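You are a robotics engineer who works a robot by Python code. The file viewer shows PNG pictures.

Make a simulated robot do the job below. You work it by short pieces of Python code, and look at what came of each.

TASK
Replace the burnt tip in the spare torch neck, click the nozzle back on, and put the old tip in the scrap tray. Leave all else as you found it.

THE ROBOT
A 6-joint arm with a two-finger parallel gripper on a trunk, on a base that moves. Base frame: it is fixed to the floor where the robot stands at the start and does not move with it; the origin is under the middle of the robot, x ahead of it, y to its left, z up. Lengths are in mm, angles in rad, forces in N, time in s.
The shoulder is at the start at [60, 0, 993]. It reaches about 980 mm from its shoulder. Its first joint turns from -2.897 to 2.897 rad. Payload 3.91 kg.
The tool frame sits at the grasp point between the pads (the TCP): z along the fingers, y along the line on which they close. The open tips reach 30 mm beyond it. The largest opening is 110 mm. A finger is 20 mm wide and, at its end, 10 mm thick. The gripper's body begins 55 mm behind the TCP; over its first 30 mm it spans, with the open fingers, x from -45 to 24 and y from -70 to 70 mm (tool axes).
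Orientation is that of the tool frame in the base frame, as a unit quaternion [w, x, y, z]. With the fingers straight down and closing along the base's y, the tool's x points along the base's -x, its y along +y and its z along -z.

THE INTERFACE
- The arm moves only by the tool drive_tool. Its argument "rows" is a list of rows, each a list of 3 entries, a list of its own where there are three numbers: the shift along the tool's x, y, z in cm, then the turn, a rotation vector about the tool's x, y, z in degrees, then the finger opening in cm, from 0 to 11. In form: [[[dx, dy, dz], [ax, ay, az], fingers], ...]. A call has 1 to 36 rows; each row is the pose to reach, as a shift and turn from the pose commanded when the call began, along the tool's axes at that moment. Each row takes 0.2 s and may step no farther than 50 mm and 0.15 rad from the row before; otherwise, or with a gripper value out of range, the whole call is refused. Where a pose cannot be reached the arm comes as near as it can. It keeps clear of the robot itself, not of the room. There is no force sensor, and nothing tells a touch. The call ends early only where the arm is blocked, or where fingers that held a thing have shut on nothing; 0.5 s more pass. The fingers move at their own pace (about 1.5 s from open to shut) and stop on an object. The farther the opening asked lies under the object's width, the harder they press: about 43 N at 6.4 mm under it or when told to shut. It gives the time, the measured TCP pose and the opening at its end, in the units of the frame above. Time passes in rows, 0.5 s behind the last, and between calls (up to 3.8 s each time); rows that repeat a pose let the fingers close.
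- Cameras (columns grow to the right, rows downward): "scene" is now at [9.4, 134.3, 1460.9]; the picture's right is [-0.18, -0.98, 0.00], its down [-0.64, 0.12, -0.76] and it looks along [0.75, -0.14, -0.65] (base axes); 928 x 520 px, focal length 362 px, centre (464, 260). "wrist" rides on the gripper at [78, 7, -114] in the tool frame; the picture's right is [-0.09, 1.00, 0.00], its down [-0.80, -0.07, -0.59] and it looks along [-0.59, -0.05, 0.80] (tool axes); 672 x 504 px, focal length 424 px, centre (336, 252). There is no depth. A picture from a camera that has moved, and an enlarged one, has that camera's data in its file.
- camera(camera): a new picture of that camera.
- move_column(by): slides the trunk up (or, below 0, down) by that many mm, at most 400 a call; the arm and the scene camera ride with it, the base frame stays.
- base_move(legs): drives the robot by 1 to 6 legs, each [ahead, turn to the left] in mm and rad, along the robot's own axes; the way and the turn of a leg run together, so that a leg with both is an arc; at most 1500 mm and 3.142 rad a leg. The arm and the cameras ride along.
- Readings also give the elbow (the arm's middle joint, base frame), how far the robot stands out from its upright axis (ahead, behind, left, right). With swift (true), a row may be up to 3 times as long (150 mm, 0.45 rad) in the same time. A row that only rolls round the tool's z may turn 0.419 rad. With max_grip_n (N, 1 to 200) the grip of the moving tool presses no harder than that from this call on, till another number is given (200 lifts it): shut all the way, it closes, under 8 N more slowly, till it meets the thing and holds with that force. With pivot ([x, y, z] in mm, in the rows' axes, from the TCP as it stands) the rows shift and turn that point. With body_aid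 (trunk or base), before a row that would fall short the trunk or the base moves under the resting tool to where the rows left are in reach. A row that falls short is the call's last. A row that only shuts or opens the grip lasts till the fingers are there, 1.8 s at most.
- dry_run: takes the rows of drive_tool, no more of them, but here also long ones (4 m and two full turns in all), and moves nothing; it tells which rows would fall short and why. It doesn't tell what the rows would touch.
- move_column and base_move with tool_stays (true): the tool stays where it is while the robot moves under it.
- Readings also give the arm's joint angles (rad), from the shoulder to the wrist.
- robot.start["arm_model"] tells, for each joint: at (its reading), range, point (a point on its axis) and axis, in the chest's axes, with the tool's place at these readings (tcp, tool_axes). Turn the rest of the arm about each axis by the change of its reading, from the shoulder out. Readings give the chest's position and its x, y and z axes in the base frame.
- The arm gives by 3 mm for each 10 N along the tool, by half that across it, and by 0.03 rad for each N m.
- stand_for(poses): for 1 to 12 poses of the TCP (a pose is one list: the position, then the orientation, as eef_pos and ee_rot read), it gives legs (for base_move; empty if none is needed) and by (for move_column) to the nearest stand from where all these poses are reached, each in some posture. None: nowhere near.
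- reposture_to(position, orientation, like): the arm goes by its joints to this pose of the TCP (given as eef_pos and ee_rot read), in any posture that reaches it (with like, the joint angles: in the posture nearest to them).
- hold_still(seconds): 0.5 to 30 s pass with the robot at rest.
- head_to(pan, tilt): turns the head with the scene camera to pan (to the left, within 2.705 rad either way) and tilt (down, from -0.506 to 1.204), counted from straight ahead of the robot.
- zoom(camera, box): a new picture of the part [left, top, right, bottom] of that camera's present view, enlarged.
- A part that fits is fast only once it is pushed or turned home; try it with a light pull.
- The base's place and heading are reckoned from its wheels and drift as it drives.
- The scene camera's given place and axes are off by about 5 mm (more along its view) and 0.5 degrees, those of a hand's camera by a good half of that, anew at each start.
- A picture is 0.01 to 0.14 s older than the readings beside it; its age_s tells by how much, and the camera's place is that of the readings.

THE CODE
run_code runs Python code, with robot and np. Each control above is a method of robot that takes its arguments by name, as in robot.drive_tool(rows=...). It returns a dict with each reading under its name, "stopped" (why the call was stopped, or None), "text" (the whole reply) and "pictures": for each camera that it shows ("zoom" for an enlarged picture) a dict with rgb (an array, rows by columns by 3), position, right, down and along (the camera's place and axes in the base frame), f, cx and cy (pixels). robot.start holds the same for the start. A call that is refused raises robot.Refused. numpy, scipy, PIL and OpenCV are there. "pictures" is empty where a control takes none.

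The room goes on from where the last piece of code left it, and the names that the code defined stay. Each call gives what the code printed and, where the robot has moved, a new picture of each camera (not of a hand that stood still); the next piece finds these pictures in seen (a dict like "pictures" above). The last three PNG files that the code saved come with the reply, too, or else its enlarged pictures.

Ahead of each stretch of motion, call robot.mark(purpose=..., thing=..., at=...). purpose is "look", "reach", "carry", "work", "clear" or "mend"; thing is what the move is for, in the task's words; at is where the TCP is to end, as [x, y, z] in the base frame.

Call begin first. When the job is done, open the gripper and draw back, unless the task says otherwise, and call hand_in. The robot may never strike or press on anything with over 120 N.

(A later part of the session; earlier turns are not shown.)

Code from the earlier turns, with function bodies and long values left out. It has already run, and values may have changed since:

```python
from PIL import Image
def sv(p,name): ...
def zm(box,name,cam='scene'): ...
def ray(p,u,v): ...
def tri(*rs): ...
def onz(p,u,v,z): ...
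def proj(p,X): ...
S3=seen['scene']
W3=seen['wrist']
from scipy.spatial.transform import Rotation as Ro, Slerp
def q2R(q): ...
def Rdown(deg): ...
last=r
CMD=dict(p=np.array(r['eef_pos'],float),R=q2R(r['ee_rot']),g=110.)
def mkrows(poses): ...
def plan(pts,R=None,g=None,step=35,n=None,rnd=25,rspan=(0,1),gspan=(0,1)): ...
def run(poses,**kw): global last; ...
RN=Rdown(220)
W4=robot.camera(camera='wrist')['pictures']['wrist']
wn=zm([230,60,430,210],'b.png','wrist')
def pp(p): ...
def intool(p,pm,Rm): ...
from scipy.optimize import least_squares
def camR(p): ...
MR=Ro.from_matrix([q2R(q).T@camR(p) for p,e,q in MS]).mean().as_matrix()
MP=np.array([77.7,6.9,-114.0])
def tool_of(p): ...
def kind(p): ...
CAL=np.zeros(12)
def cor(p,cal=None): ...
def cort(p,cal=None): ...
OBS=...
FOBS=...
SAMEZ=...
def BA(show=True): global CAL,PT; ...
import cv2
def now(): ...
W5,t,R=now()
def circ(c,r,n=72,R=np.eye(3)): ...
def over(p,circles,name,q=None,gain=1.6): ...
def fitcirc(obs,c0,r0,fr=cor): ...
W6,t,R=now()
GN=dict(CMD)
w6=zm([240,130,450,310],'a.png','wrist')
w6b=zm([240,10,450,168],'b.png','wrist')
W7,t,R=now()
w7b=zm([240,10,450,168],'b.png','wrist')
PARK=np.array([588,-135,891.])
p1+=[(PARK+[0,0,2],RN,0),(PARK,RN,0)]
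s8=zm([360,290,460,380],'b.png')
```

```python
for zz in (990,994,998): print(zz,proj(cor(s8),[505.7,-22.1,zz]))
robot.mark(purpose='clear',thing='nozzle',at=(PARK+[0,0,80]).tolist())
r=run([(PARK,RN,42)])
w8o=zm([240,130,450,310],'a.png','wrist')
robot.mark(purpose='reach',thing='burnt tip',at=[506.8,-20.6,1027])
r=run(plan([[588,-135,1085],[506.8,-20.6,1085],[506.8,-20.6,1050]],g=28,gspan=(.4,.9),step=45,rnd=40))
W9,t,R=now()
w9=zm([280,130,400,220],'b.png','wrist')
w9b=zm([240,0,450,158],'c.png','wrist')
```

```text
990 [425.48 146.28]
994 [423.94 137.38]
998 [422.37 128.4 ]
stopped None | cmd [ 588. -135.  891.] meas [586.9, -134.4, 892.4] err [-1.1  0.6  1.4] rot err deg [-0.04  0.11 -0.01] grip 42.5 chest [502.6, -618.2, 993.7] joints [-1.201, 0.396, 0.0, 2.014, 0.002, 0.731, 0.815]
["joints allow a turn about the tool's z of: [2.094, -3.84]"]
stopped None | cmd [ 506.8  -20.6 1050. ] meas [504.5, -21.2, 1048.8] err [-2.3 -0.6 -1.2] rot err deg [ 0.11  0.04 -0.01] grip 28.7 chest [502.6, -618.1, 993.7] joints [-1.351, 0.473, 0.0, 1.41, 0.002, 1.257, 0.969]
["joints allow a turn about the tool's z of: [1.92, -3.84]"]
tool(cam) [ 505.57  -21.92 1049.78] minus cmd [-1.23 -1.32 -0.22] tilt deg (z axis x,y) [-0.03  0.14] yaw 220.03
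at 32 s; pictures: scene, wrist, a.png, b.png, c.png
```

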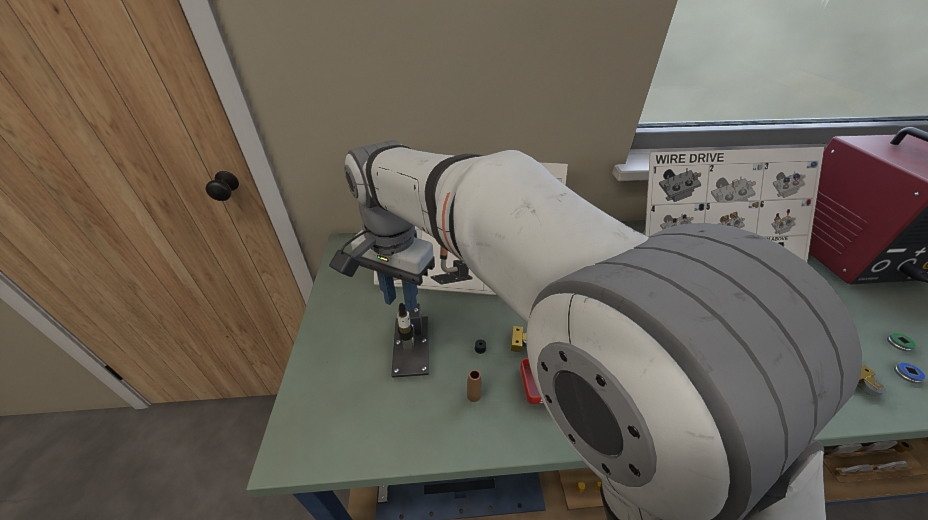

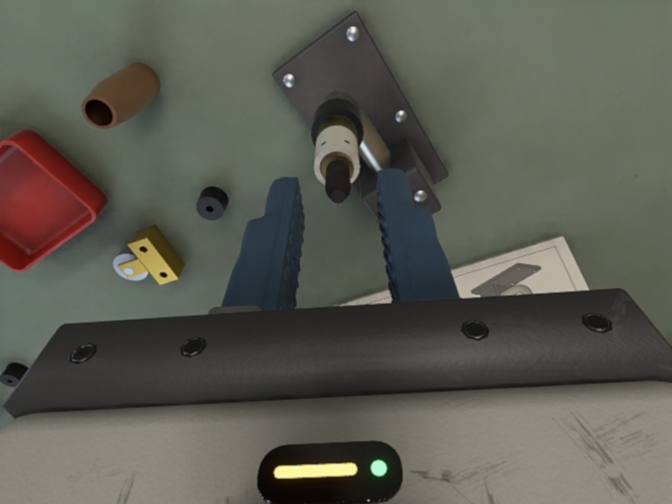

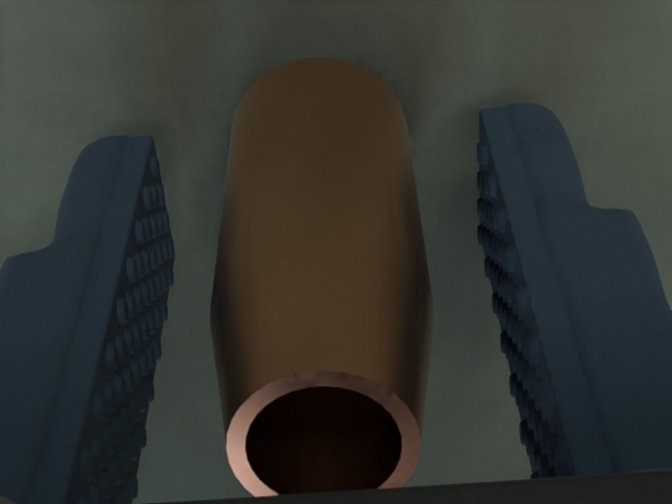

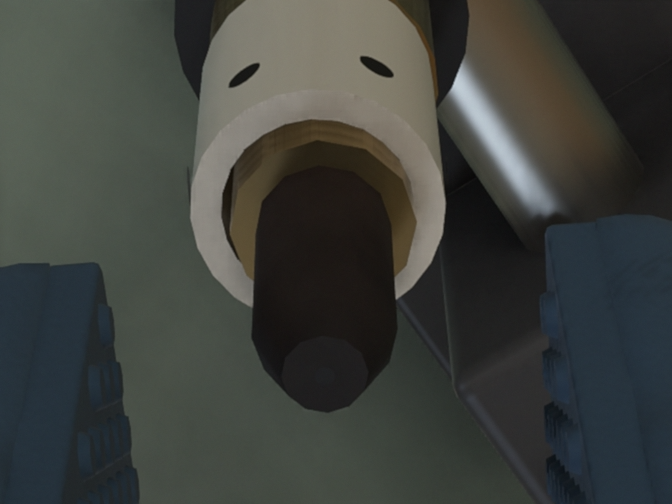

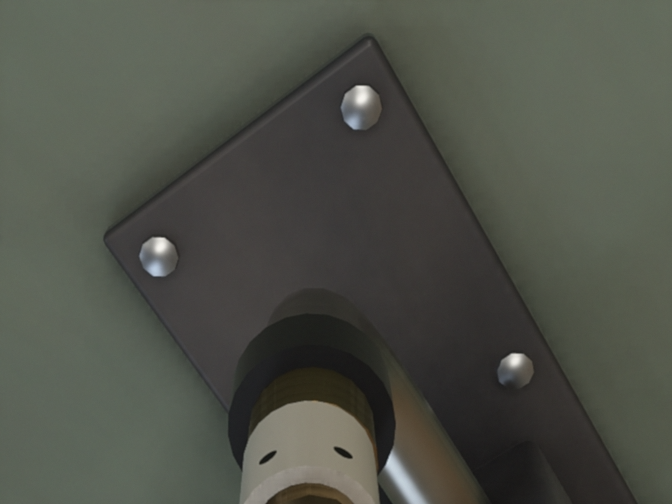

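```python
def vkey(p): return tuple(np.round(p['position'],1))
VO={}
def cor(p,cal=None,vo=None):
    cal=CAL if cal is None else cal; vo=VO if vo is None else vo
    c=cal[:6] if kind(p)=='w' else cal[6:]
    o=vo.get(vkey(p),np.zeros(6))
    R=Ro.from_rotvec(np.radians(o[3:])).as_matrix()@camR(p); q=dict(p); q['position']=p['position']+o[:3]+R@c[:3]; R=R@Ro.from_rotvec(np.radians(c[3:])).as_matrix()
    q['right'],q['down'],q['along']=R.T; return q
def cort(p,cal=None):
    t,R=tool_of(p); return intool(cor(p,cal,{}),t,R)
def toolv(p,vo=None):
    vo=VO if vo is None else vo; o=vo.get(vkey(p),np.zeros(6))
    R=Ro.from_rotvec(np.radians(o[3:])).as_matrix()@camR(p)@MR.T; return p['position']+o[:3]-R@MP,R
VC=[(W3,[697.4,-233.0,1226.3]),(W4,[508,-8,1072]),(W5,[506.5,-20.5,1018]),(W6,[506.8,-20.6,997]),(W7,[506.8,-20.6,1015]),(W9,[506.8,-20.6,1050])]
SAMEXY=[]
def BA(show=True):
    global CAL,PT,VO,OFF
    names=list(OBS); vs=sorted({vkey(p) for n in names for p,u,v in OBS[n] if kind(p)=='w'}); k0=18+6*len(vs)
    x0=np.r_[CAL,np.zeros(6),np.zeros(6*len(vs)),np.concatenate([tri(*[ray(cor(p),u,v) for p,u,v in OBS[n]])[0] for n in names])]
    def res(x):
        cal=x[:12];vo=dict(zip(vs,x[18:k0].reshape(-1,6)));P=dict(zip(names,x[k0:].reshape(-1,3)));r=[];C={}
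        for n in names:
            for p,u,v in OBS[n]:
                if id(p) not in C: C[id(p)]=cor(p,cal,vo)
                r+=list((proj(C[id(p)],P[n])-[u,v])/p['f']/0.0005)
        for p,u,v,X in FOBS:
            X=np.array(X,float); X=X+[np.sign(X[0])*x[12],np.sign(X[1])*x[13],x[14]]
            r+=list((proj(cort(p,cal),X)-[u,v])/p['f']/0.0012)
        for a,b in SAMEZ: r.append((P[a][2]-P[b][2])/0.4)
        for a,b in SAMEXY: r+=list((P[a][:2]-P[b][:2])/0.2)
        for p,c in VC:
            if vkey(p) in vo: r+=list((toolv(p,vo)[0]-np.array(c)-x[15:18])/0.6)
        r+=list(cal/[2,2,3,.3,.3,.3,4,4,8,.5,.5,.5])+list(x[12:15]/0.5)+list((x[18:k0].reshape(-1,6)/[.8,.8,.8,.07,.07,.07]).ravel())
        return np.array(r)
    s_=least_squares(res,x0); CAL=s_.x[:12]; OFF=s_.x[15:18]; PT=dict(zip(names,s_.x[k0:].reshape(-1,3))); VO=dict(zip(vs,s_.x[18:k0].reshape(-1,6)))
    sd=np.sqrt(np.diag(np.linalg.inv(s_.jac.T@s_.jac)))
    print('cal',s_.x[:18],'\nsd',sd[:18],'rms',np.sqrt(np.mean(s_.fun**2)),'max',abs(s_.fun).max())
    for p,c in VC: print('view',c,toolv(p)[0]-c)
    if show:
        for i,n in enumerate(names): print(n,PT[n],sd[k0+3*i:k0+3+3*i])
for p,pts in [(w6b,[(375,131),(137,301.5),(552,429.5)]),(w7b,[(368,105),(143.5,268),(537,390.5)]),(w9b,[(361.5,107),(158.5,256.5),(515,370.5)])]:
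    for n,(u,v) in zip(('s1','s2','s3'),pts): OBS[n].append((p,u,v))
OBS['oldtip']+= [(w6,323.5,435),(w9,325,374.5)]
OBS['dif']=[(s8,424,141.5),(w9,318,205)]
OBS['s5'].append((w6,594,311))
BA()
def fitcirc(obs,c0,r0,fr=None,fix={}):
    fr=cor if fr is None else fr
    def res(x): return [np.linalg.norm(onz(fr(p),u,v,x[2])[:2]-x[:2])-x[3] for p,pts in obs for u,v in pts]+[(x[i]-v)*20 for i,v in fix.items()]
    s_=least_squares(res,np.r_[c0,r0]); return s_.x,np.abs(s_.fun).max()
T=PT['oldtip']
print('holder top',fitcirc([(w9,[(320,141),(230,222),(416,220),(262,160),(385,165)])],T,7,fix={0:T[0],1:T[1]}))
print('tip base',fitcirc([(w9,[(322,166),(259,215),(388,215),(285,176),(360,176)])],T,5,fix={0:T[0],1:T[1]}))
t,R=toolv(W9); print('tip in tool',R.T@(T-t))
s9=zm([370,285,440,345],'a.png')
```

```text
cal [ -1.7   -0.69  -2.4    0.02   0.02   0.47 -11.29  -6.92  -1.89  -0.24
   0.75  -1.07  -0.42   0.72   0.05  -0.62  -1.04   0.66] 
sd [0.43 0.57 1.07 0.17 0.15 0.1  1.66 1.89 1.79 0.18 0.14 0.14 0.12 0.23
 0.49 0.41 0.41 0.41] rms 9.502989189393267 max 73.84694205403322
view [697.4, -233.0, 1226.3] [0.02 0.15 0.81]
view [508, -8, 1072] [-2.29 -3.38  2.98]
view [506.5, -20.5, 1018] [ 0.32  0.34 -0.64]
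view [506.8, -20.6, 997] [ 0.31 -1.28  0.72]
view [506.8, -20.6, 1015] [-0.65 -0.93  0.57]
view [506.8, -20.6, 1050] [-1.41 -1.14 -0.5 ]
knob [644.39 -46.85 864.98] [1.16 0.74 1.63]
h1 [711.12 -76.   868.78] [1.24 0.81 1.54]
h2 [728.63 -50.85 868.45] [1.3  0.87 1.54]
pin [741.39 -77.87 869.36] [1.3  0.87 1.55]
s1 [473.66 -30.92 864.32] [0.7  0.62 1.76]
s2 [521.27 -49.78 863.92] [0.83 0.6  1.74]
s3 [497.1   28.17 865.  ] [0.8  0.82 1.79]
s5 [553.71  71.19 878.67] [1.02 1.03 1.87]
noz [ 502.96  -23.88 1028.78] [0.69 0.56 1.37]
tiptop [946.14 -15.76 883.66] [3.08 2.55 3.8 ]
hole [975.8   34.3  858.69] [2.68 2.51 3.02]
c_nl [914.37 -21.56 858.71] [2.3  2.08 3.03]
c_nr [957.78 -46.58 858.81] [2.56 2.04 3.03]
c_fl [965.04  65.95 858.61] [2.63 2.69 3.05]
c_fr [1008.81   41.02  858.65] [2.9  2.63 3.05]
b_nl [913.57 -22.43 846.89] [2.01 1.47 1.66]
brass_b [698.51 -77.48 846.91] [1.27 0.84 1.61]
oldtip [ 503.13  -24.11 1026.27] [0.68 0.55 1.35]
dif [ 503.23  -24.4  1000.59] [0.71 0.57 1.52]
holder top (array([ 503.13,  -24.11, 1004.43,    6.85]), np.float64(0.12087103338575567))
tip base (array([ 503.13,  -24.11, 1004.16,    4.84]), np.float64(0.0797606881831836))
tip in tool [ 3.3  -0.4  23.22]
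at 32 s; pictures: a.png
```

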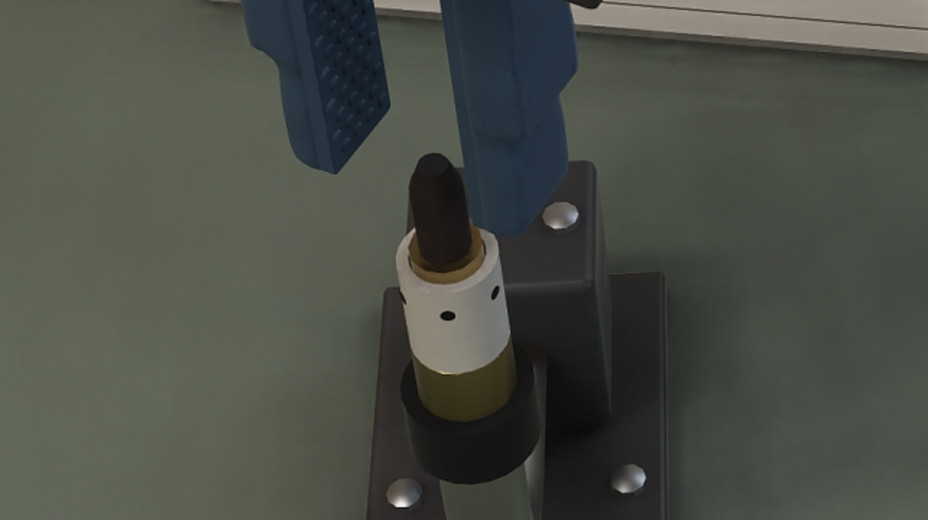

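```python
OBS['s5'].pop(); OBS['s6']=[(wn,587,373.5),(w6,594,311)]
CAL=np.zeros(12);VO={}
BA()
T=PT['oldtip']
print('holder top',fitcirc([(w9,[(320,141),(230,222),(416,220),(262,160),(385,165)])],T,7,fix={0:T[0],1:T[1]}))
print('tip base',fitcirc([(w9,[(322,166),(259,215),(388,215),(285,176),(360,176)])],T,5,fix={0:T[0],1:T[1]}))
t,R=toolv(W9); print('tip in tool',R.T@(T-t))
print('finger corner in scene',proj(cor(s9),t+R@[9.6,14.8,30]),proj(cor(s9),t+R@[-9.6,14.8,30]))
```

```text
cal [-1.23 -0.44 -1.55  0.21 -0.09  0.07  0.46 -0.68 -5.81  0.18  0.03 -0.41
 -0.39  0.55  0.04 -0.66 -0.94  0.67] 
sd [0.44 0.59 1.07 0.17 0.15 0.1  1.69 1.95 1.76 0.18 0.14 0.14 0.12 0.23
 0.49 0.41 0.41 0.41] rms 0.41387137576577093 max 1.501972955943998
view [697.4, -233.0, 1226.3] [-0.59 -0.67  0.79]
view [508, -8, 1072] [-0.64 -1.83  1.2 ]
view [506.5, -20.5, 1018] [ 0.03 -0.5   0.52]
view [506.8, -20.6, 997] [-0.74 -1.02  0.62]
view [506.8, -20.6, 1015] [-0.75 -0.8   0.76]
view [506.8, -20.6, 1050] [-1.27 -0.85  0.14]
knob [642.67 -51.59 867.79] [1.16 0.74 1.62]
h1 [708.26 -81.3  872.19] [1.25 0.81 1.53]
h2 [725.47 -56.72 872.09] [1.3  0.86 1.53]
pin [737.97 -83.56 873.07] [1.31 0.87 1.54]
s1 [474.33 -31.27 860.47] [0.72 0.64 1.8 ]
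s2 [522.59 -50.01 860.46] [0.85 0.62 1.78]
s3 [497.64  28.92 860.51] [0.82 0.86 1.83]
s5 [547.27  46.89 914.65] [0.94 0.87 1.73]
noz [ 505.55  -22.15 1023.99] [0.69 0.55 1.36]
tiptop [939.75 -22.21 887.3 ] [2.94 2.43 3.6 ]
hole [967.14  25.88 864.56] [2.62 2.42 2.9 ]
c_nl [907.17 -28.86 864.55] [2.25 2.01 2.91]
c_nr [949.72 -53.51 864.58] [2.51 1.97 2.91]
c_fl [956.49  56.92 864.56] [2.57 2.59 2.93]
c_fr [999.36  32.38 864.54] [2.84 2.54 2.93]
b_nl [907.76 -28.56 850.66] [2.02 1.47 1.65]
brass_b [695.71 -82.83 850.67] [1.28 0.84 1.61]
oldtip [ 505.8   -22.   1020.96] [0.68 0.54 1.34]
dif [505.57 -22.67 995.11] [0.71 0.57 1.52]
s6 [521.05  56.64 915.33] [0.88 0.95 1.84]
holder top (array([505.8 , -22.  , 998.06,   7.12]), np.float64(0.17366645336541797))
tip base (array([505.8 , -22.  , 997.76,   5.03]), np.float64(0.07604672586473704))
tip in tool [ 0.19 -0.67 29.18]
finger corner in scene [336.36 174.87] [391.1  106.46]
at 32 s; pictures: none, as the robot has not moved
```

```python
r=run(plan([[507.0,-20.85,1030.5]],g=20,step=14))
W10,t,R=now()
w10=zm([280,140,400,230],'a.png','wrist'); w10b=zm([240,0,450,158],'d.png','wrist')
r=run([(CMD['p'],RN,0)])
GT=dict(CMD)
W11,t,R=now()
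w11b=zm([240,0,450,158],'c.png','wrist')
w11=zm([280,150,400,240],'b.png','wrist')
s11=zm([370,285,440,345],'a.png')
```

```text
stopped None | cmd [ 507.    -20.85 1030.5 ] meas [504.9, -22.8, 1031.8] err [-2.1  -1.95  1.3 ] rot err deg [ 0.11  0.04 -0.01] grip 20.5 chest [502.6, -618.1, 993.7] joints [-1.349, 0.482, 0.0, 1.445, 0.002, 1.213, 0.965]
["joints allow a turn about the tool's z of: [1.92, -3.84]"]
tool(cam) [ 506.91  -22.23 1031.58] minus cmd [-0.09 -1.38  1.08] tilt deg (z axis x,y) [-0.04  0.15] yaw 220.09
stopped None | cmd [ 507.    -20.85 1030.5 ] meas [504.6, -22.3, 1031.9] err [-2.4  -1.45  1.4 ] rot err deg [ 0.07  0.15 -0.01] grip 8.9 chest [502.5, -618.1, 993.7] joints [-1.349, 0.482, 0.0, 1.445, 0.002, 1.211, 0.967]
["joints allow a turn about the tool's z of: [1.92, -3.84]"]
tool(cam) [ 506.65  -21.85 1031.6 ] minus cmd [-0.35 -1.    1.1 ] tilt deg (z axis x,y) [-0.05  0.2 ] yaw 220.0
at 33 s; pictures: scene, wrist, c.png, b.png, a.png
```

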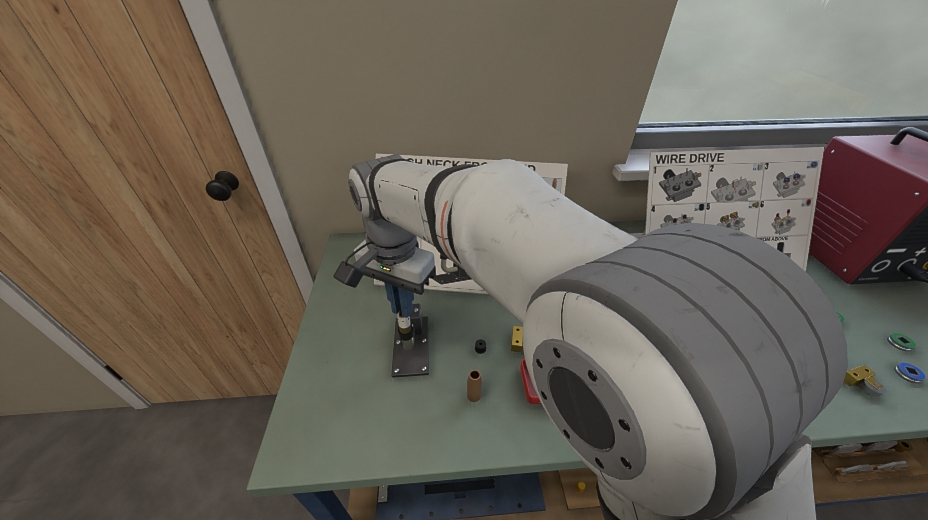

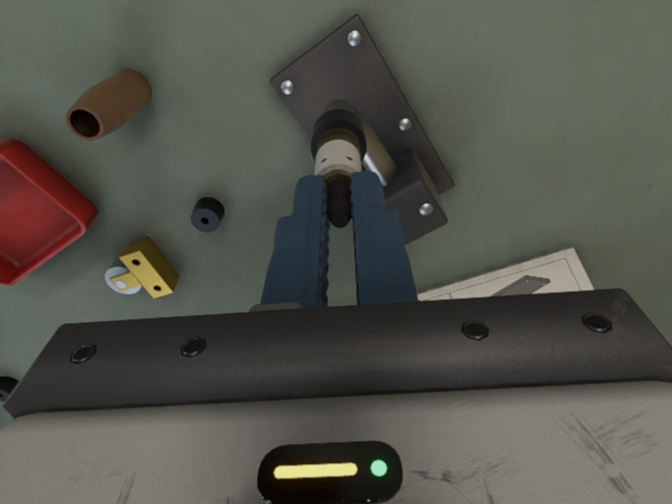

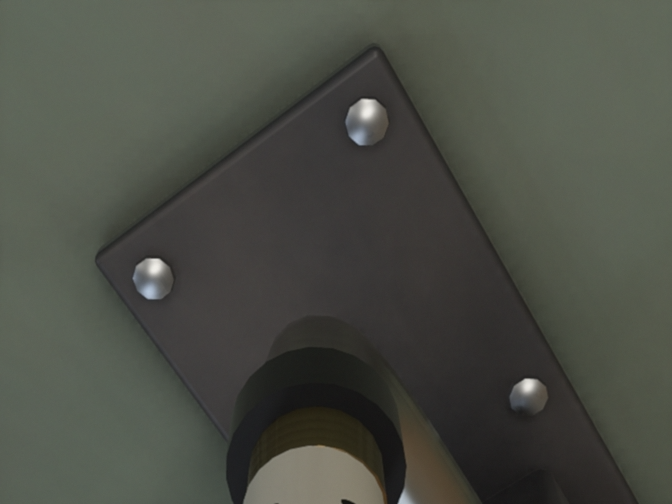

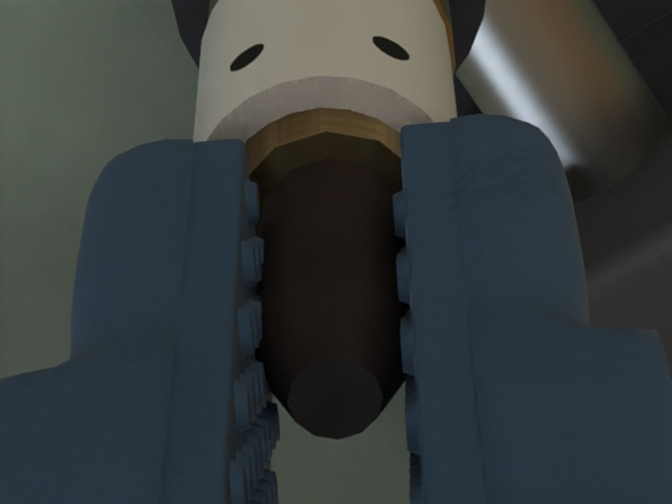

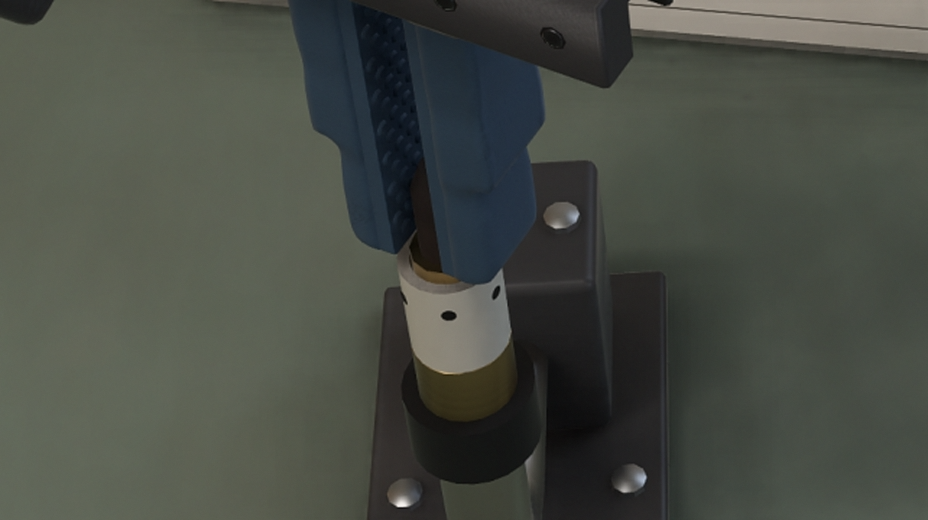

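```python
robot.mark(purpose='work',thing='burnt tip (pull it out of the neck)',at=(GT['p']+[0,0,25]).tolist())
r=run(plan([GT['p']+[0,0,11]],n=4))
W12,t,R=now()
w12b=zm([240,0,450,158],'c.png','wrist')
w12=zm([280,140,400,230],'b.png','wrist')
s12=zm([370,285,440,345],'a.png')
```

```text
stopped None | cmd [ 507.    -20.85 1041.5 ] meas [505.0, -21.9, 1030.6] err [ -2.    -1.05 -10.9 ] rot err deg [-0.29  0.14 -0.01] grip 8.9 chest [503.3, -616.3, 993.2] joints [-1.349, 0.482, 0.0, 1.443, 0.003, 1.22, 0.965]
["joints allow a turn about the tool's z of: [1.92, -3.84]"]
tool(cam) [ 506.95  -21.95 1032.04] minus cmd [-0.05 -1.1  -9.46] tilt deg (z axis x,y) [-0.03 -0.17] yaw 219.93
at 34 s; pictures: scene, wrist, c.png, b.png, a.png
```

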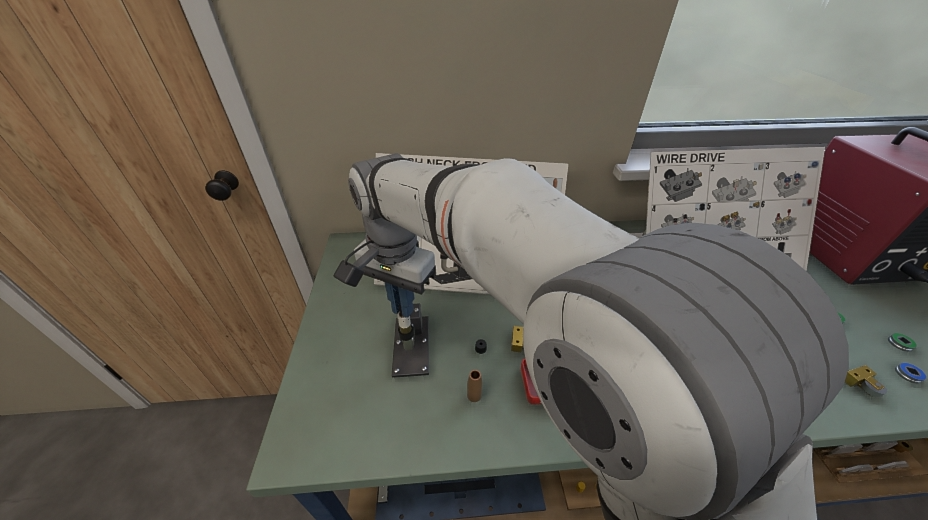

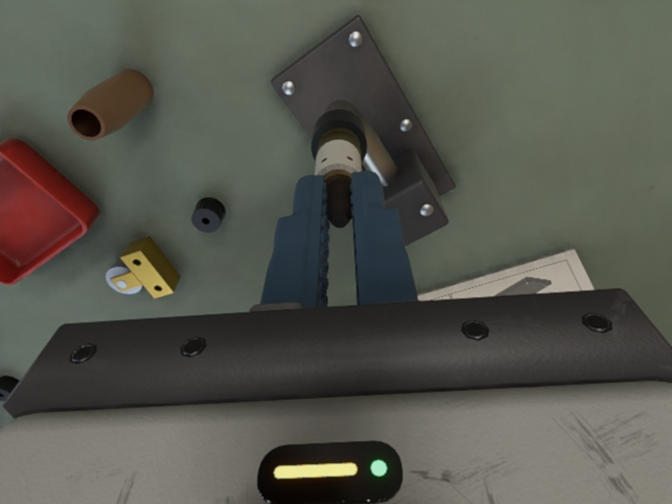

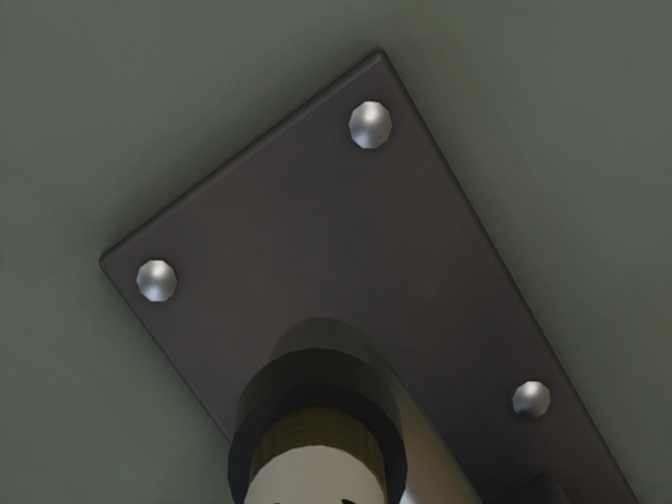

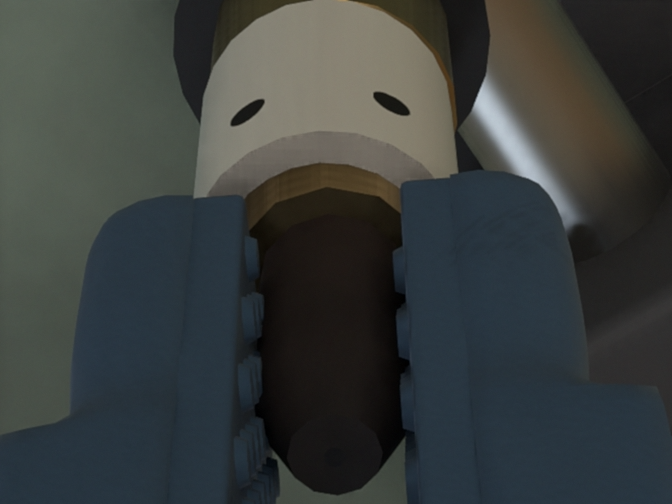

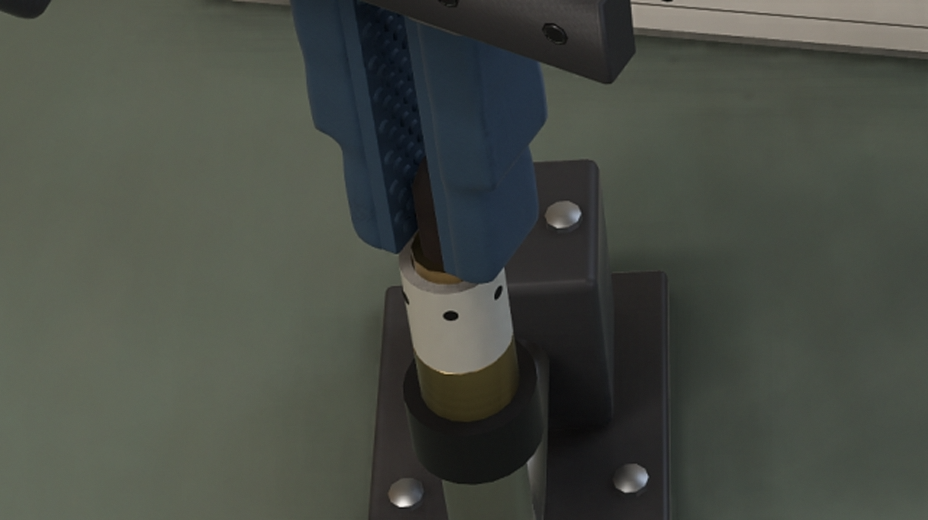

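```python
def yawnow(): return YAW
YAW=220.
def twist(to,z0,z1,xy=None,step=20,g=None):
    global YAW
    xy=CMD['p'][:2] if xy is None else xy; g=CMD['g'] if g is None else g
    n=int(np.ceil(abs(to-YAW)/step))+1
    w=np.r_[.5,np.ones(max(n-2,0)),.5]; ts=np.cumsum(w)/w.sum()
    out=[(np.r_[xy,z0+(z1-z0)*t],Rdown(YAW+(to-YAW)*t),g) for t in ts]
    YAW=to; return out
robot.mark(purpose='work',thing='burnt tip (unscrew it)',at=(GT['p']+[0,0,2.5]).tolist())
z0=GT['p'][2]
ps=[(GT['p']+[0,0,5],RN,0),(GT['p']+[0,0,1.5],RN,0)]+twist(325,z0+1.5,z0+2.5)
r=run(ps)
W13,t,R=now()
w13=zm([280,140,400,230],'b.png','wrist')
s13=zm([370,285,440,345],'a.png')
```

```text
stopped None | cmd [ 507.    -20.85 1033.  ] meas [504.7, -22.2, 1031.3] err [-2.3  -1.35 -1.7 ] rot err deg [-0.18  0.18 -0.17] grip 8.9 chest [502.9, -617.1, 992.2] joints [-1.351, 0.483, 0.0, 1.44, 0.003, 1.218, -0.864]
["joints allow a turn about the tool's z of: [3.84, -2.094]"]
tool(cam) [ 505.67  -21.44 1031.81] minus cmd [-1.33 -0.59 -1.19] tilt deg (z axis x,y) [-0.28 -0.1 ] yaw 324.87
at 36 s; pictures: scene, wrist, b.png, a.png
```

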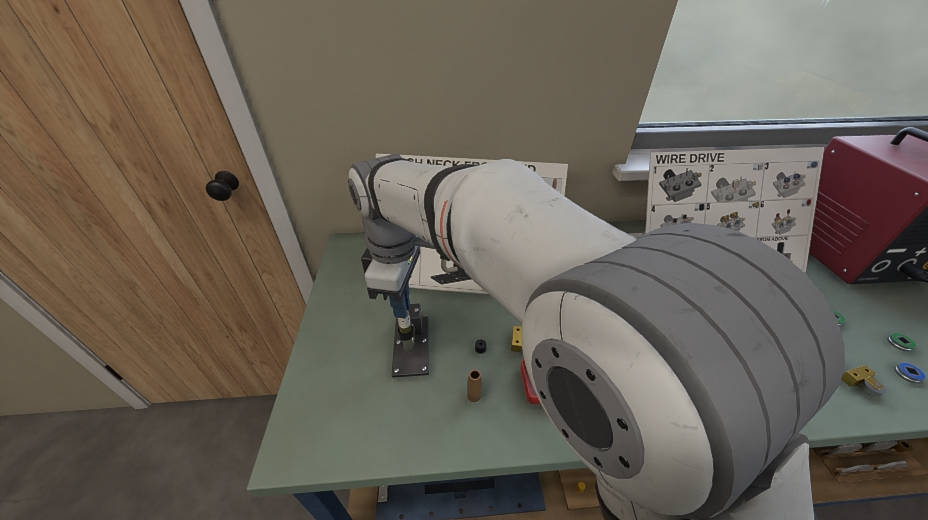

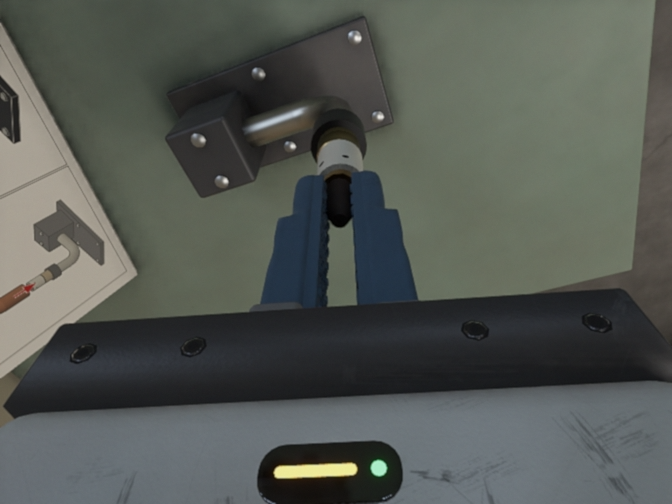

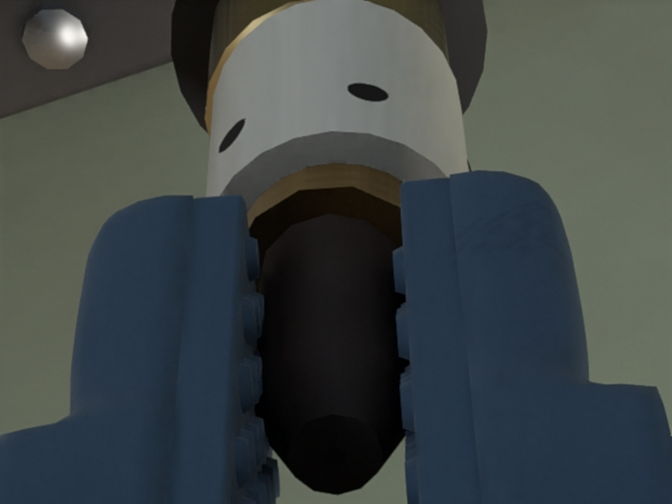

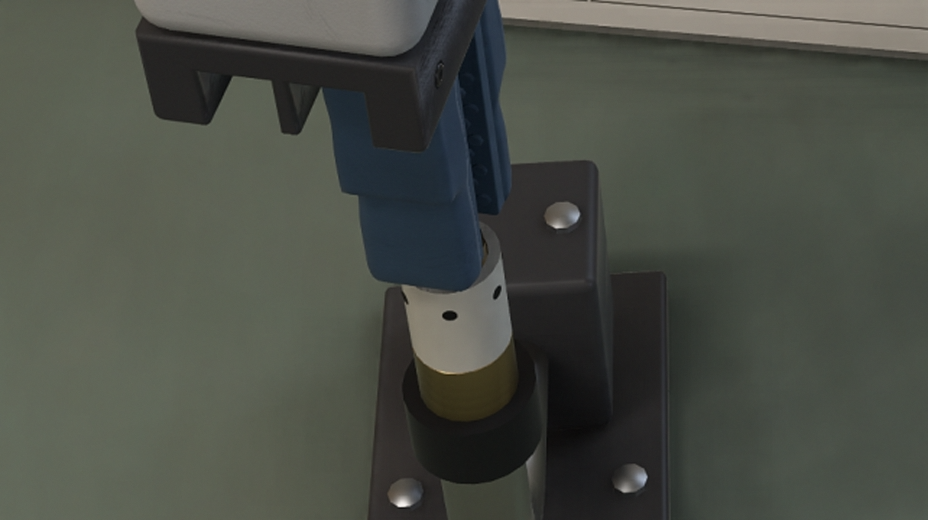

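```python
def enh(p,box=None,gam=0.5,k=2,lo=0,hi=120):
    im=p['rgb'].astype(float)
    if box: im=im[box[1]:box[3],box[0]:box[2]]
    im=(np.clip((im-lo)/(hi-lo),0,1)**gam*255).astype(np.uint8)
    return cv2.resize(im,None,fx=k,fy=k,interpolation=cv2.INTER_CUBIC)
def side(ims,name): Image.fromarray(np.hstack(ims)).save(name)
bx=(200,110,470,504)
side([enh(w10,bx),enh(w12,bx),enh(w13,bx)],'a.png')
print(last['text'])
w13b=zm([170,0,420,200],'b.png','wrist')
```

```text
clock: 36.5
eef_pos: [504.7, -22.2, 1031.3]
ee_rot: [0.002, 0.953, -0.302, -0.001]
grip_width: 8.9
joint angles: [-1.351, 0.483, 0.0, 1.44, 0.003, 1.218, -0.864]
elbow: [537.3, -381.2, 1324.1]
joints allow a turn about the tool's z of: [3.84, -2.094]
trunk travel left (down, up): [-418.0, 192.0]
robot x, y, heading: [503.4, -616.7, 0.317]
stands out: [260.0, 260.0, 619.0, 263.0]
chest position: [502.9, -617.1, 992.2]
chest axes: [[0.9507, 0.3102, 0.0002], [-0.3102, 0.9507, -0.0005], [-0.0003, 0.0004, 1.0]]
head pan, tilt: [0.799, 0.719]
at 36 s; pictures: a.png, b.png
```

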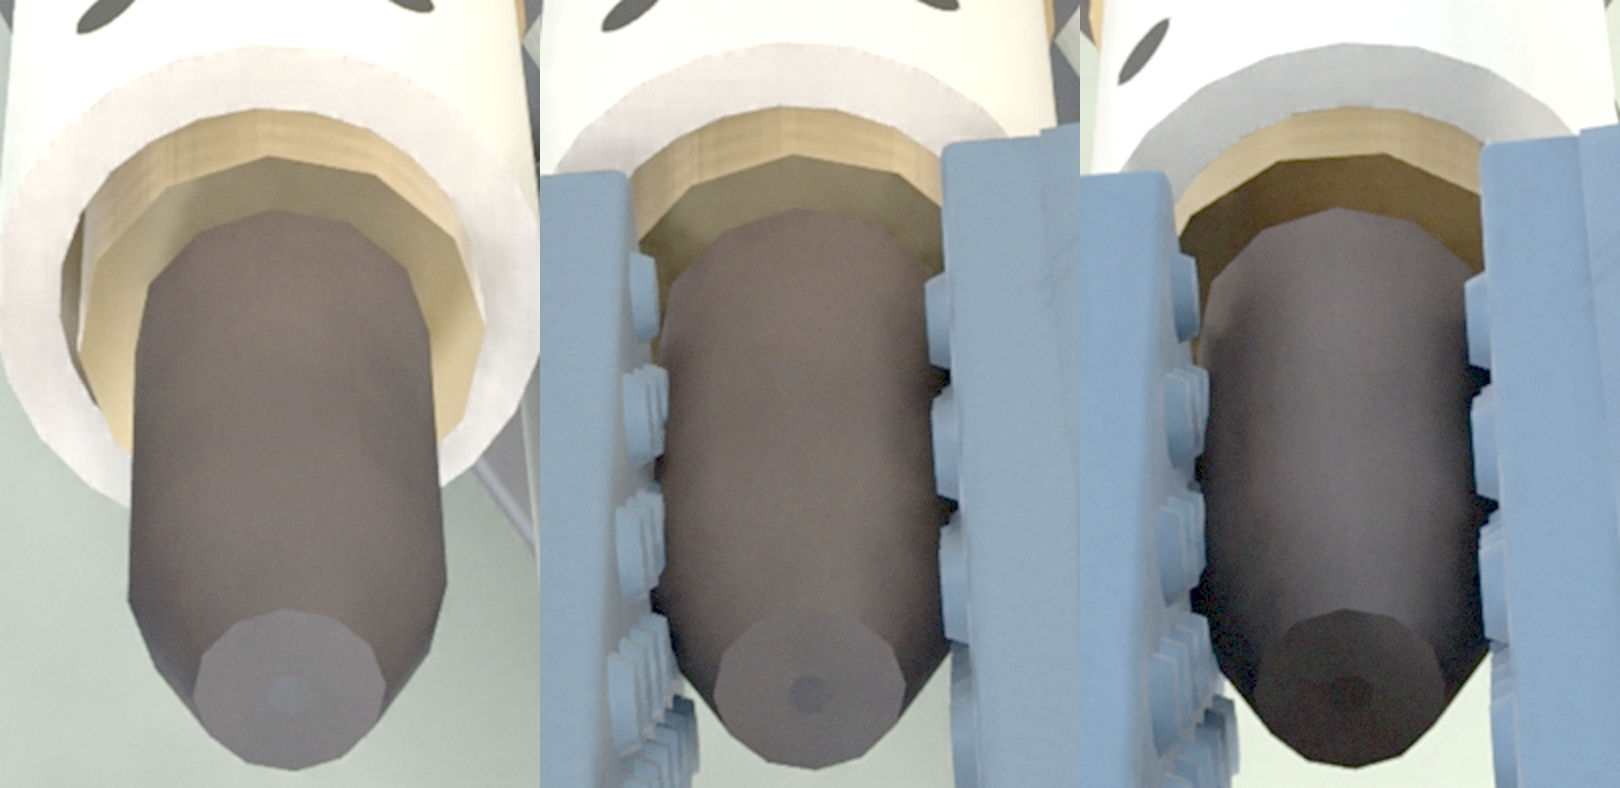

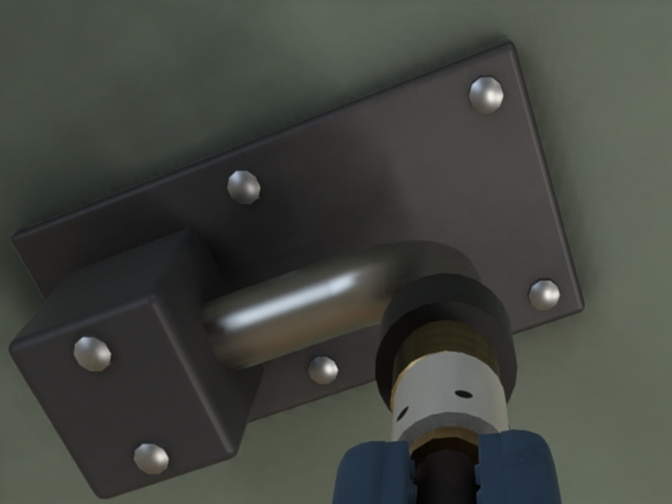

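```python
r=run(twist(438,z0+2.5,z0+4.0))
W14,t,R=now()
w14=zm([280,140,400,230],'b.png','wrist')
s14=zm([370,285,440,345],'a.png')
side([enh(w12,bx),enh(w13,bx),enh(w14,bx)],'c.png')
```

```text
stopped None | cmd [ 507.    -20.85 1034.5 ] meas [505.7, -22.9, 1032.9] err [-1.3  -2.05 -1.6 ] rot err deg [-0.09 -0.07  0.07] grip 8.9 chest [503.1, -617.3, 992.2] joints [-1.351, 0.483, 0.0, 1.44, 0.0, 1.222, -2.838]
["joints allow a turn about the tool's z of: [5.76, -0.175]"]
tool(cam) [ 504.9   -21.97 1032.07] minus cmd [-2.1  -1.12 -2.43] tilt deg (z axis x,y) [-0.12 -0.25] yaw 78.03
at 38 s; pictures: scene, wrist, b.png, a.png, c.png
```

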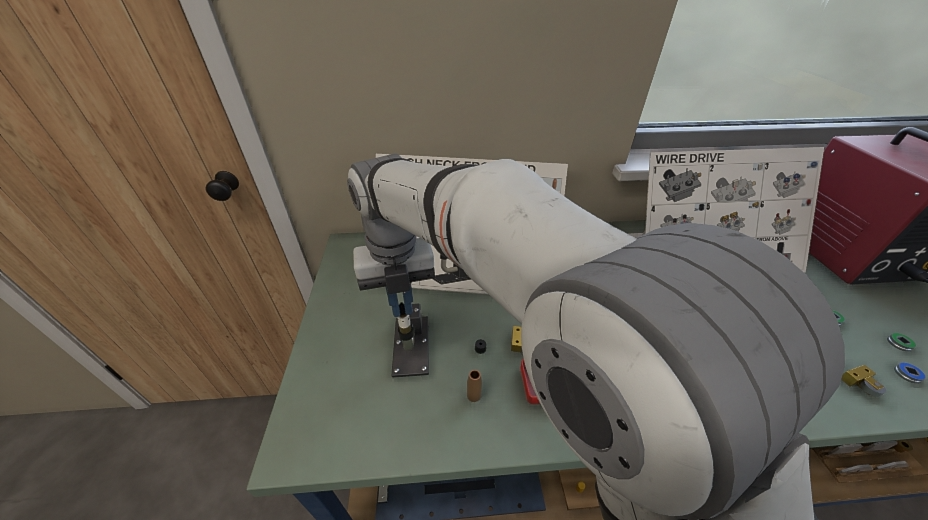

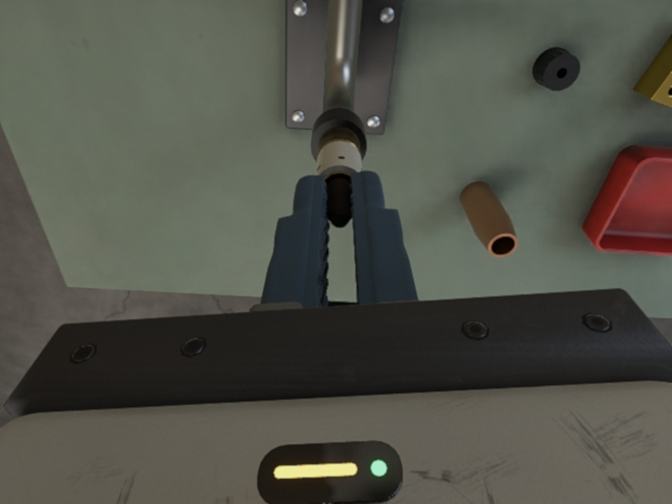

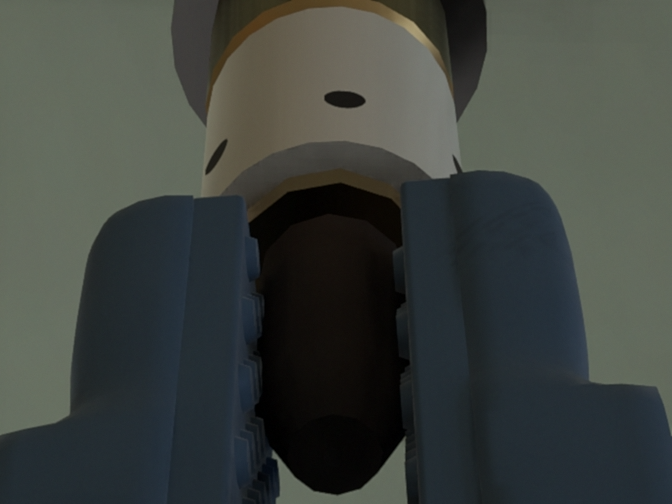

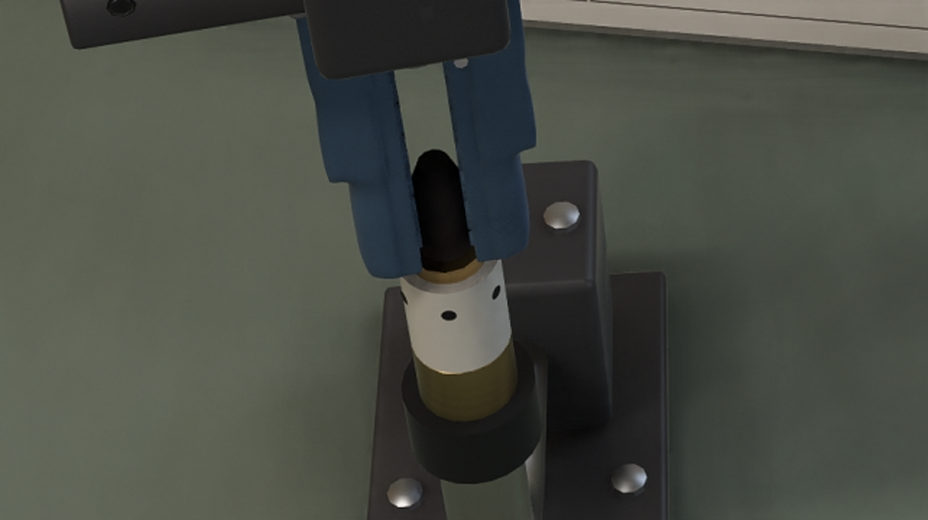

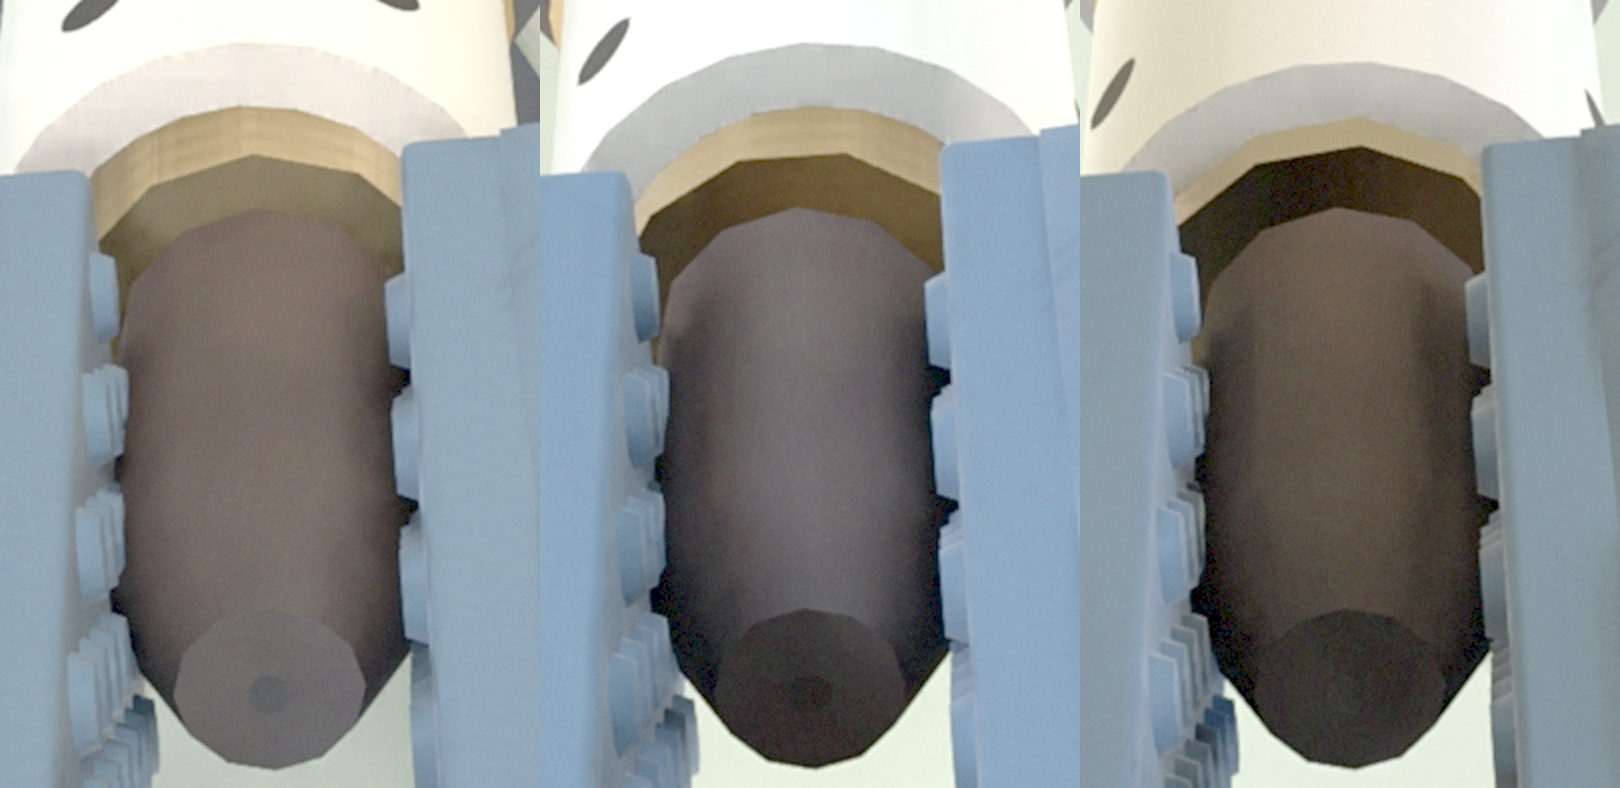

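```python
def mkrows(poses):
    rows=[];prev=np.zeros(3)
    for p,R,g in poses:
        d=CMD['R'].T@(np.array(p)-CMD['p'])/10
        rv=Ro.from_matrix(CMD['R'].T@R).as_rotvec(degrees=True); n=np.linalg.norm(rv)
        if n>1e-6: rv=min([rv,rv*(1-360/n)],key=lambda v:np.linalg.norm(v-prev))
        prev=rv
        rows.append([[float(x) for x in d],[float(x) for x in rv],float(g)/10])
    return rows
TURN=218.
XY=GT['p'][:2].copy()
def unscrew():
    global TURN
    zn=z0+TURN/360*1.1
    r=run([(np.r_[XY,zn],CMD['R'],0),(np.r_[XY,zn],CMD['R'],18)]+twist(112,zn,zn,step=23,g=18))
    if r['stopped']: return r
    r=run([(np.r_[XY,zn],CMD['R'],0)]+twist(438,zn+1,zn+4,step=22,g=0)); TURN+=326
    return r
r=unscrew()
W15,t,R=now()
w15=zm([280,140,400,230],'b.png','wrist')
s15=zm([370,285,440,345],'a.png')
side([enh(w12,bx),enh(w14,bx),enh(w15,bx)],'c.png')
```

```text
stopped None | cmd [ 507.    -20.85 1031.17] meas [506.1, -22.8, 1032.4] err [-0.9  -1.95  1.23] rot err deg [-0.13  0.22 -0.24] grip 18.0 chest [503.2, -617.4, 992.2] joints [-1.349, 0.483, 0.0, 1.442, 0.003, 1.218, 2.854]
["joints allow a turn about the tool's z of: [0.175, -5.76]"]
stopped None | cmd [ 507.    -20.85 1035.17] meas [505.8, -22.5, 1033.3] err [-1.2  -1.65 -1.87] rot err deg [-0.23  0.11 -0.02] grip 9.2 chest [503.2, -617.1, 992.2] joints [-1.351, 0.483, 0.0, 1.438, 0.002, 1.223, -2.836]
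["joints allow a turn about the tool's z of: [5.76, -0.175]"]
tool(cam) [ 506.3   -21.42 1032.53] minus cmd [-0.7  -0.57 -2.64] tilt deg (z axis x,y) [ 0.02 -0.33] yaw 77.98
at 47 s; pictures: scene, wrist, b.png, a.png, c.png
```

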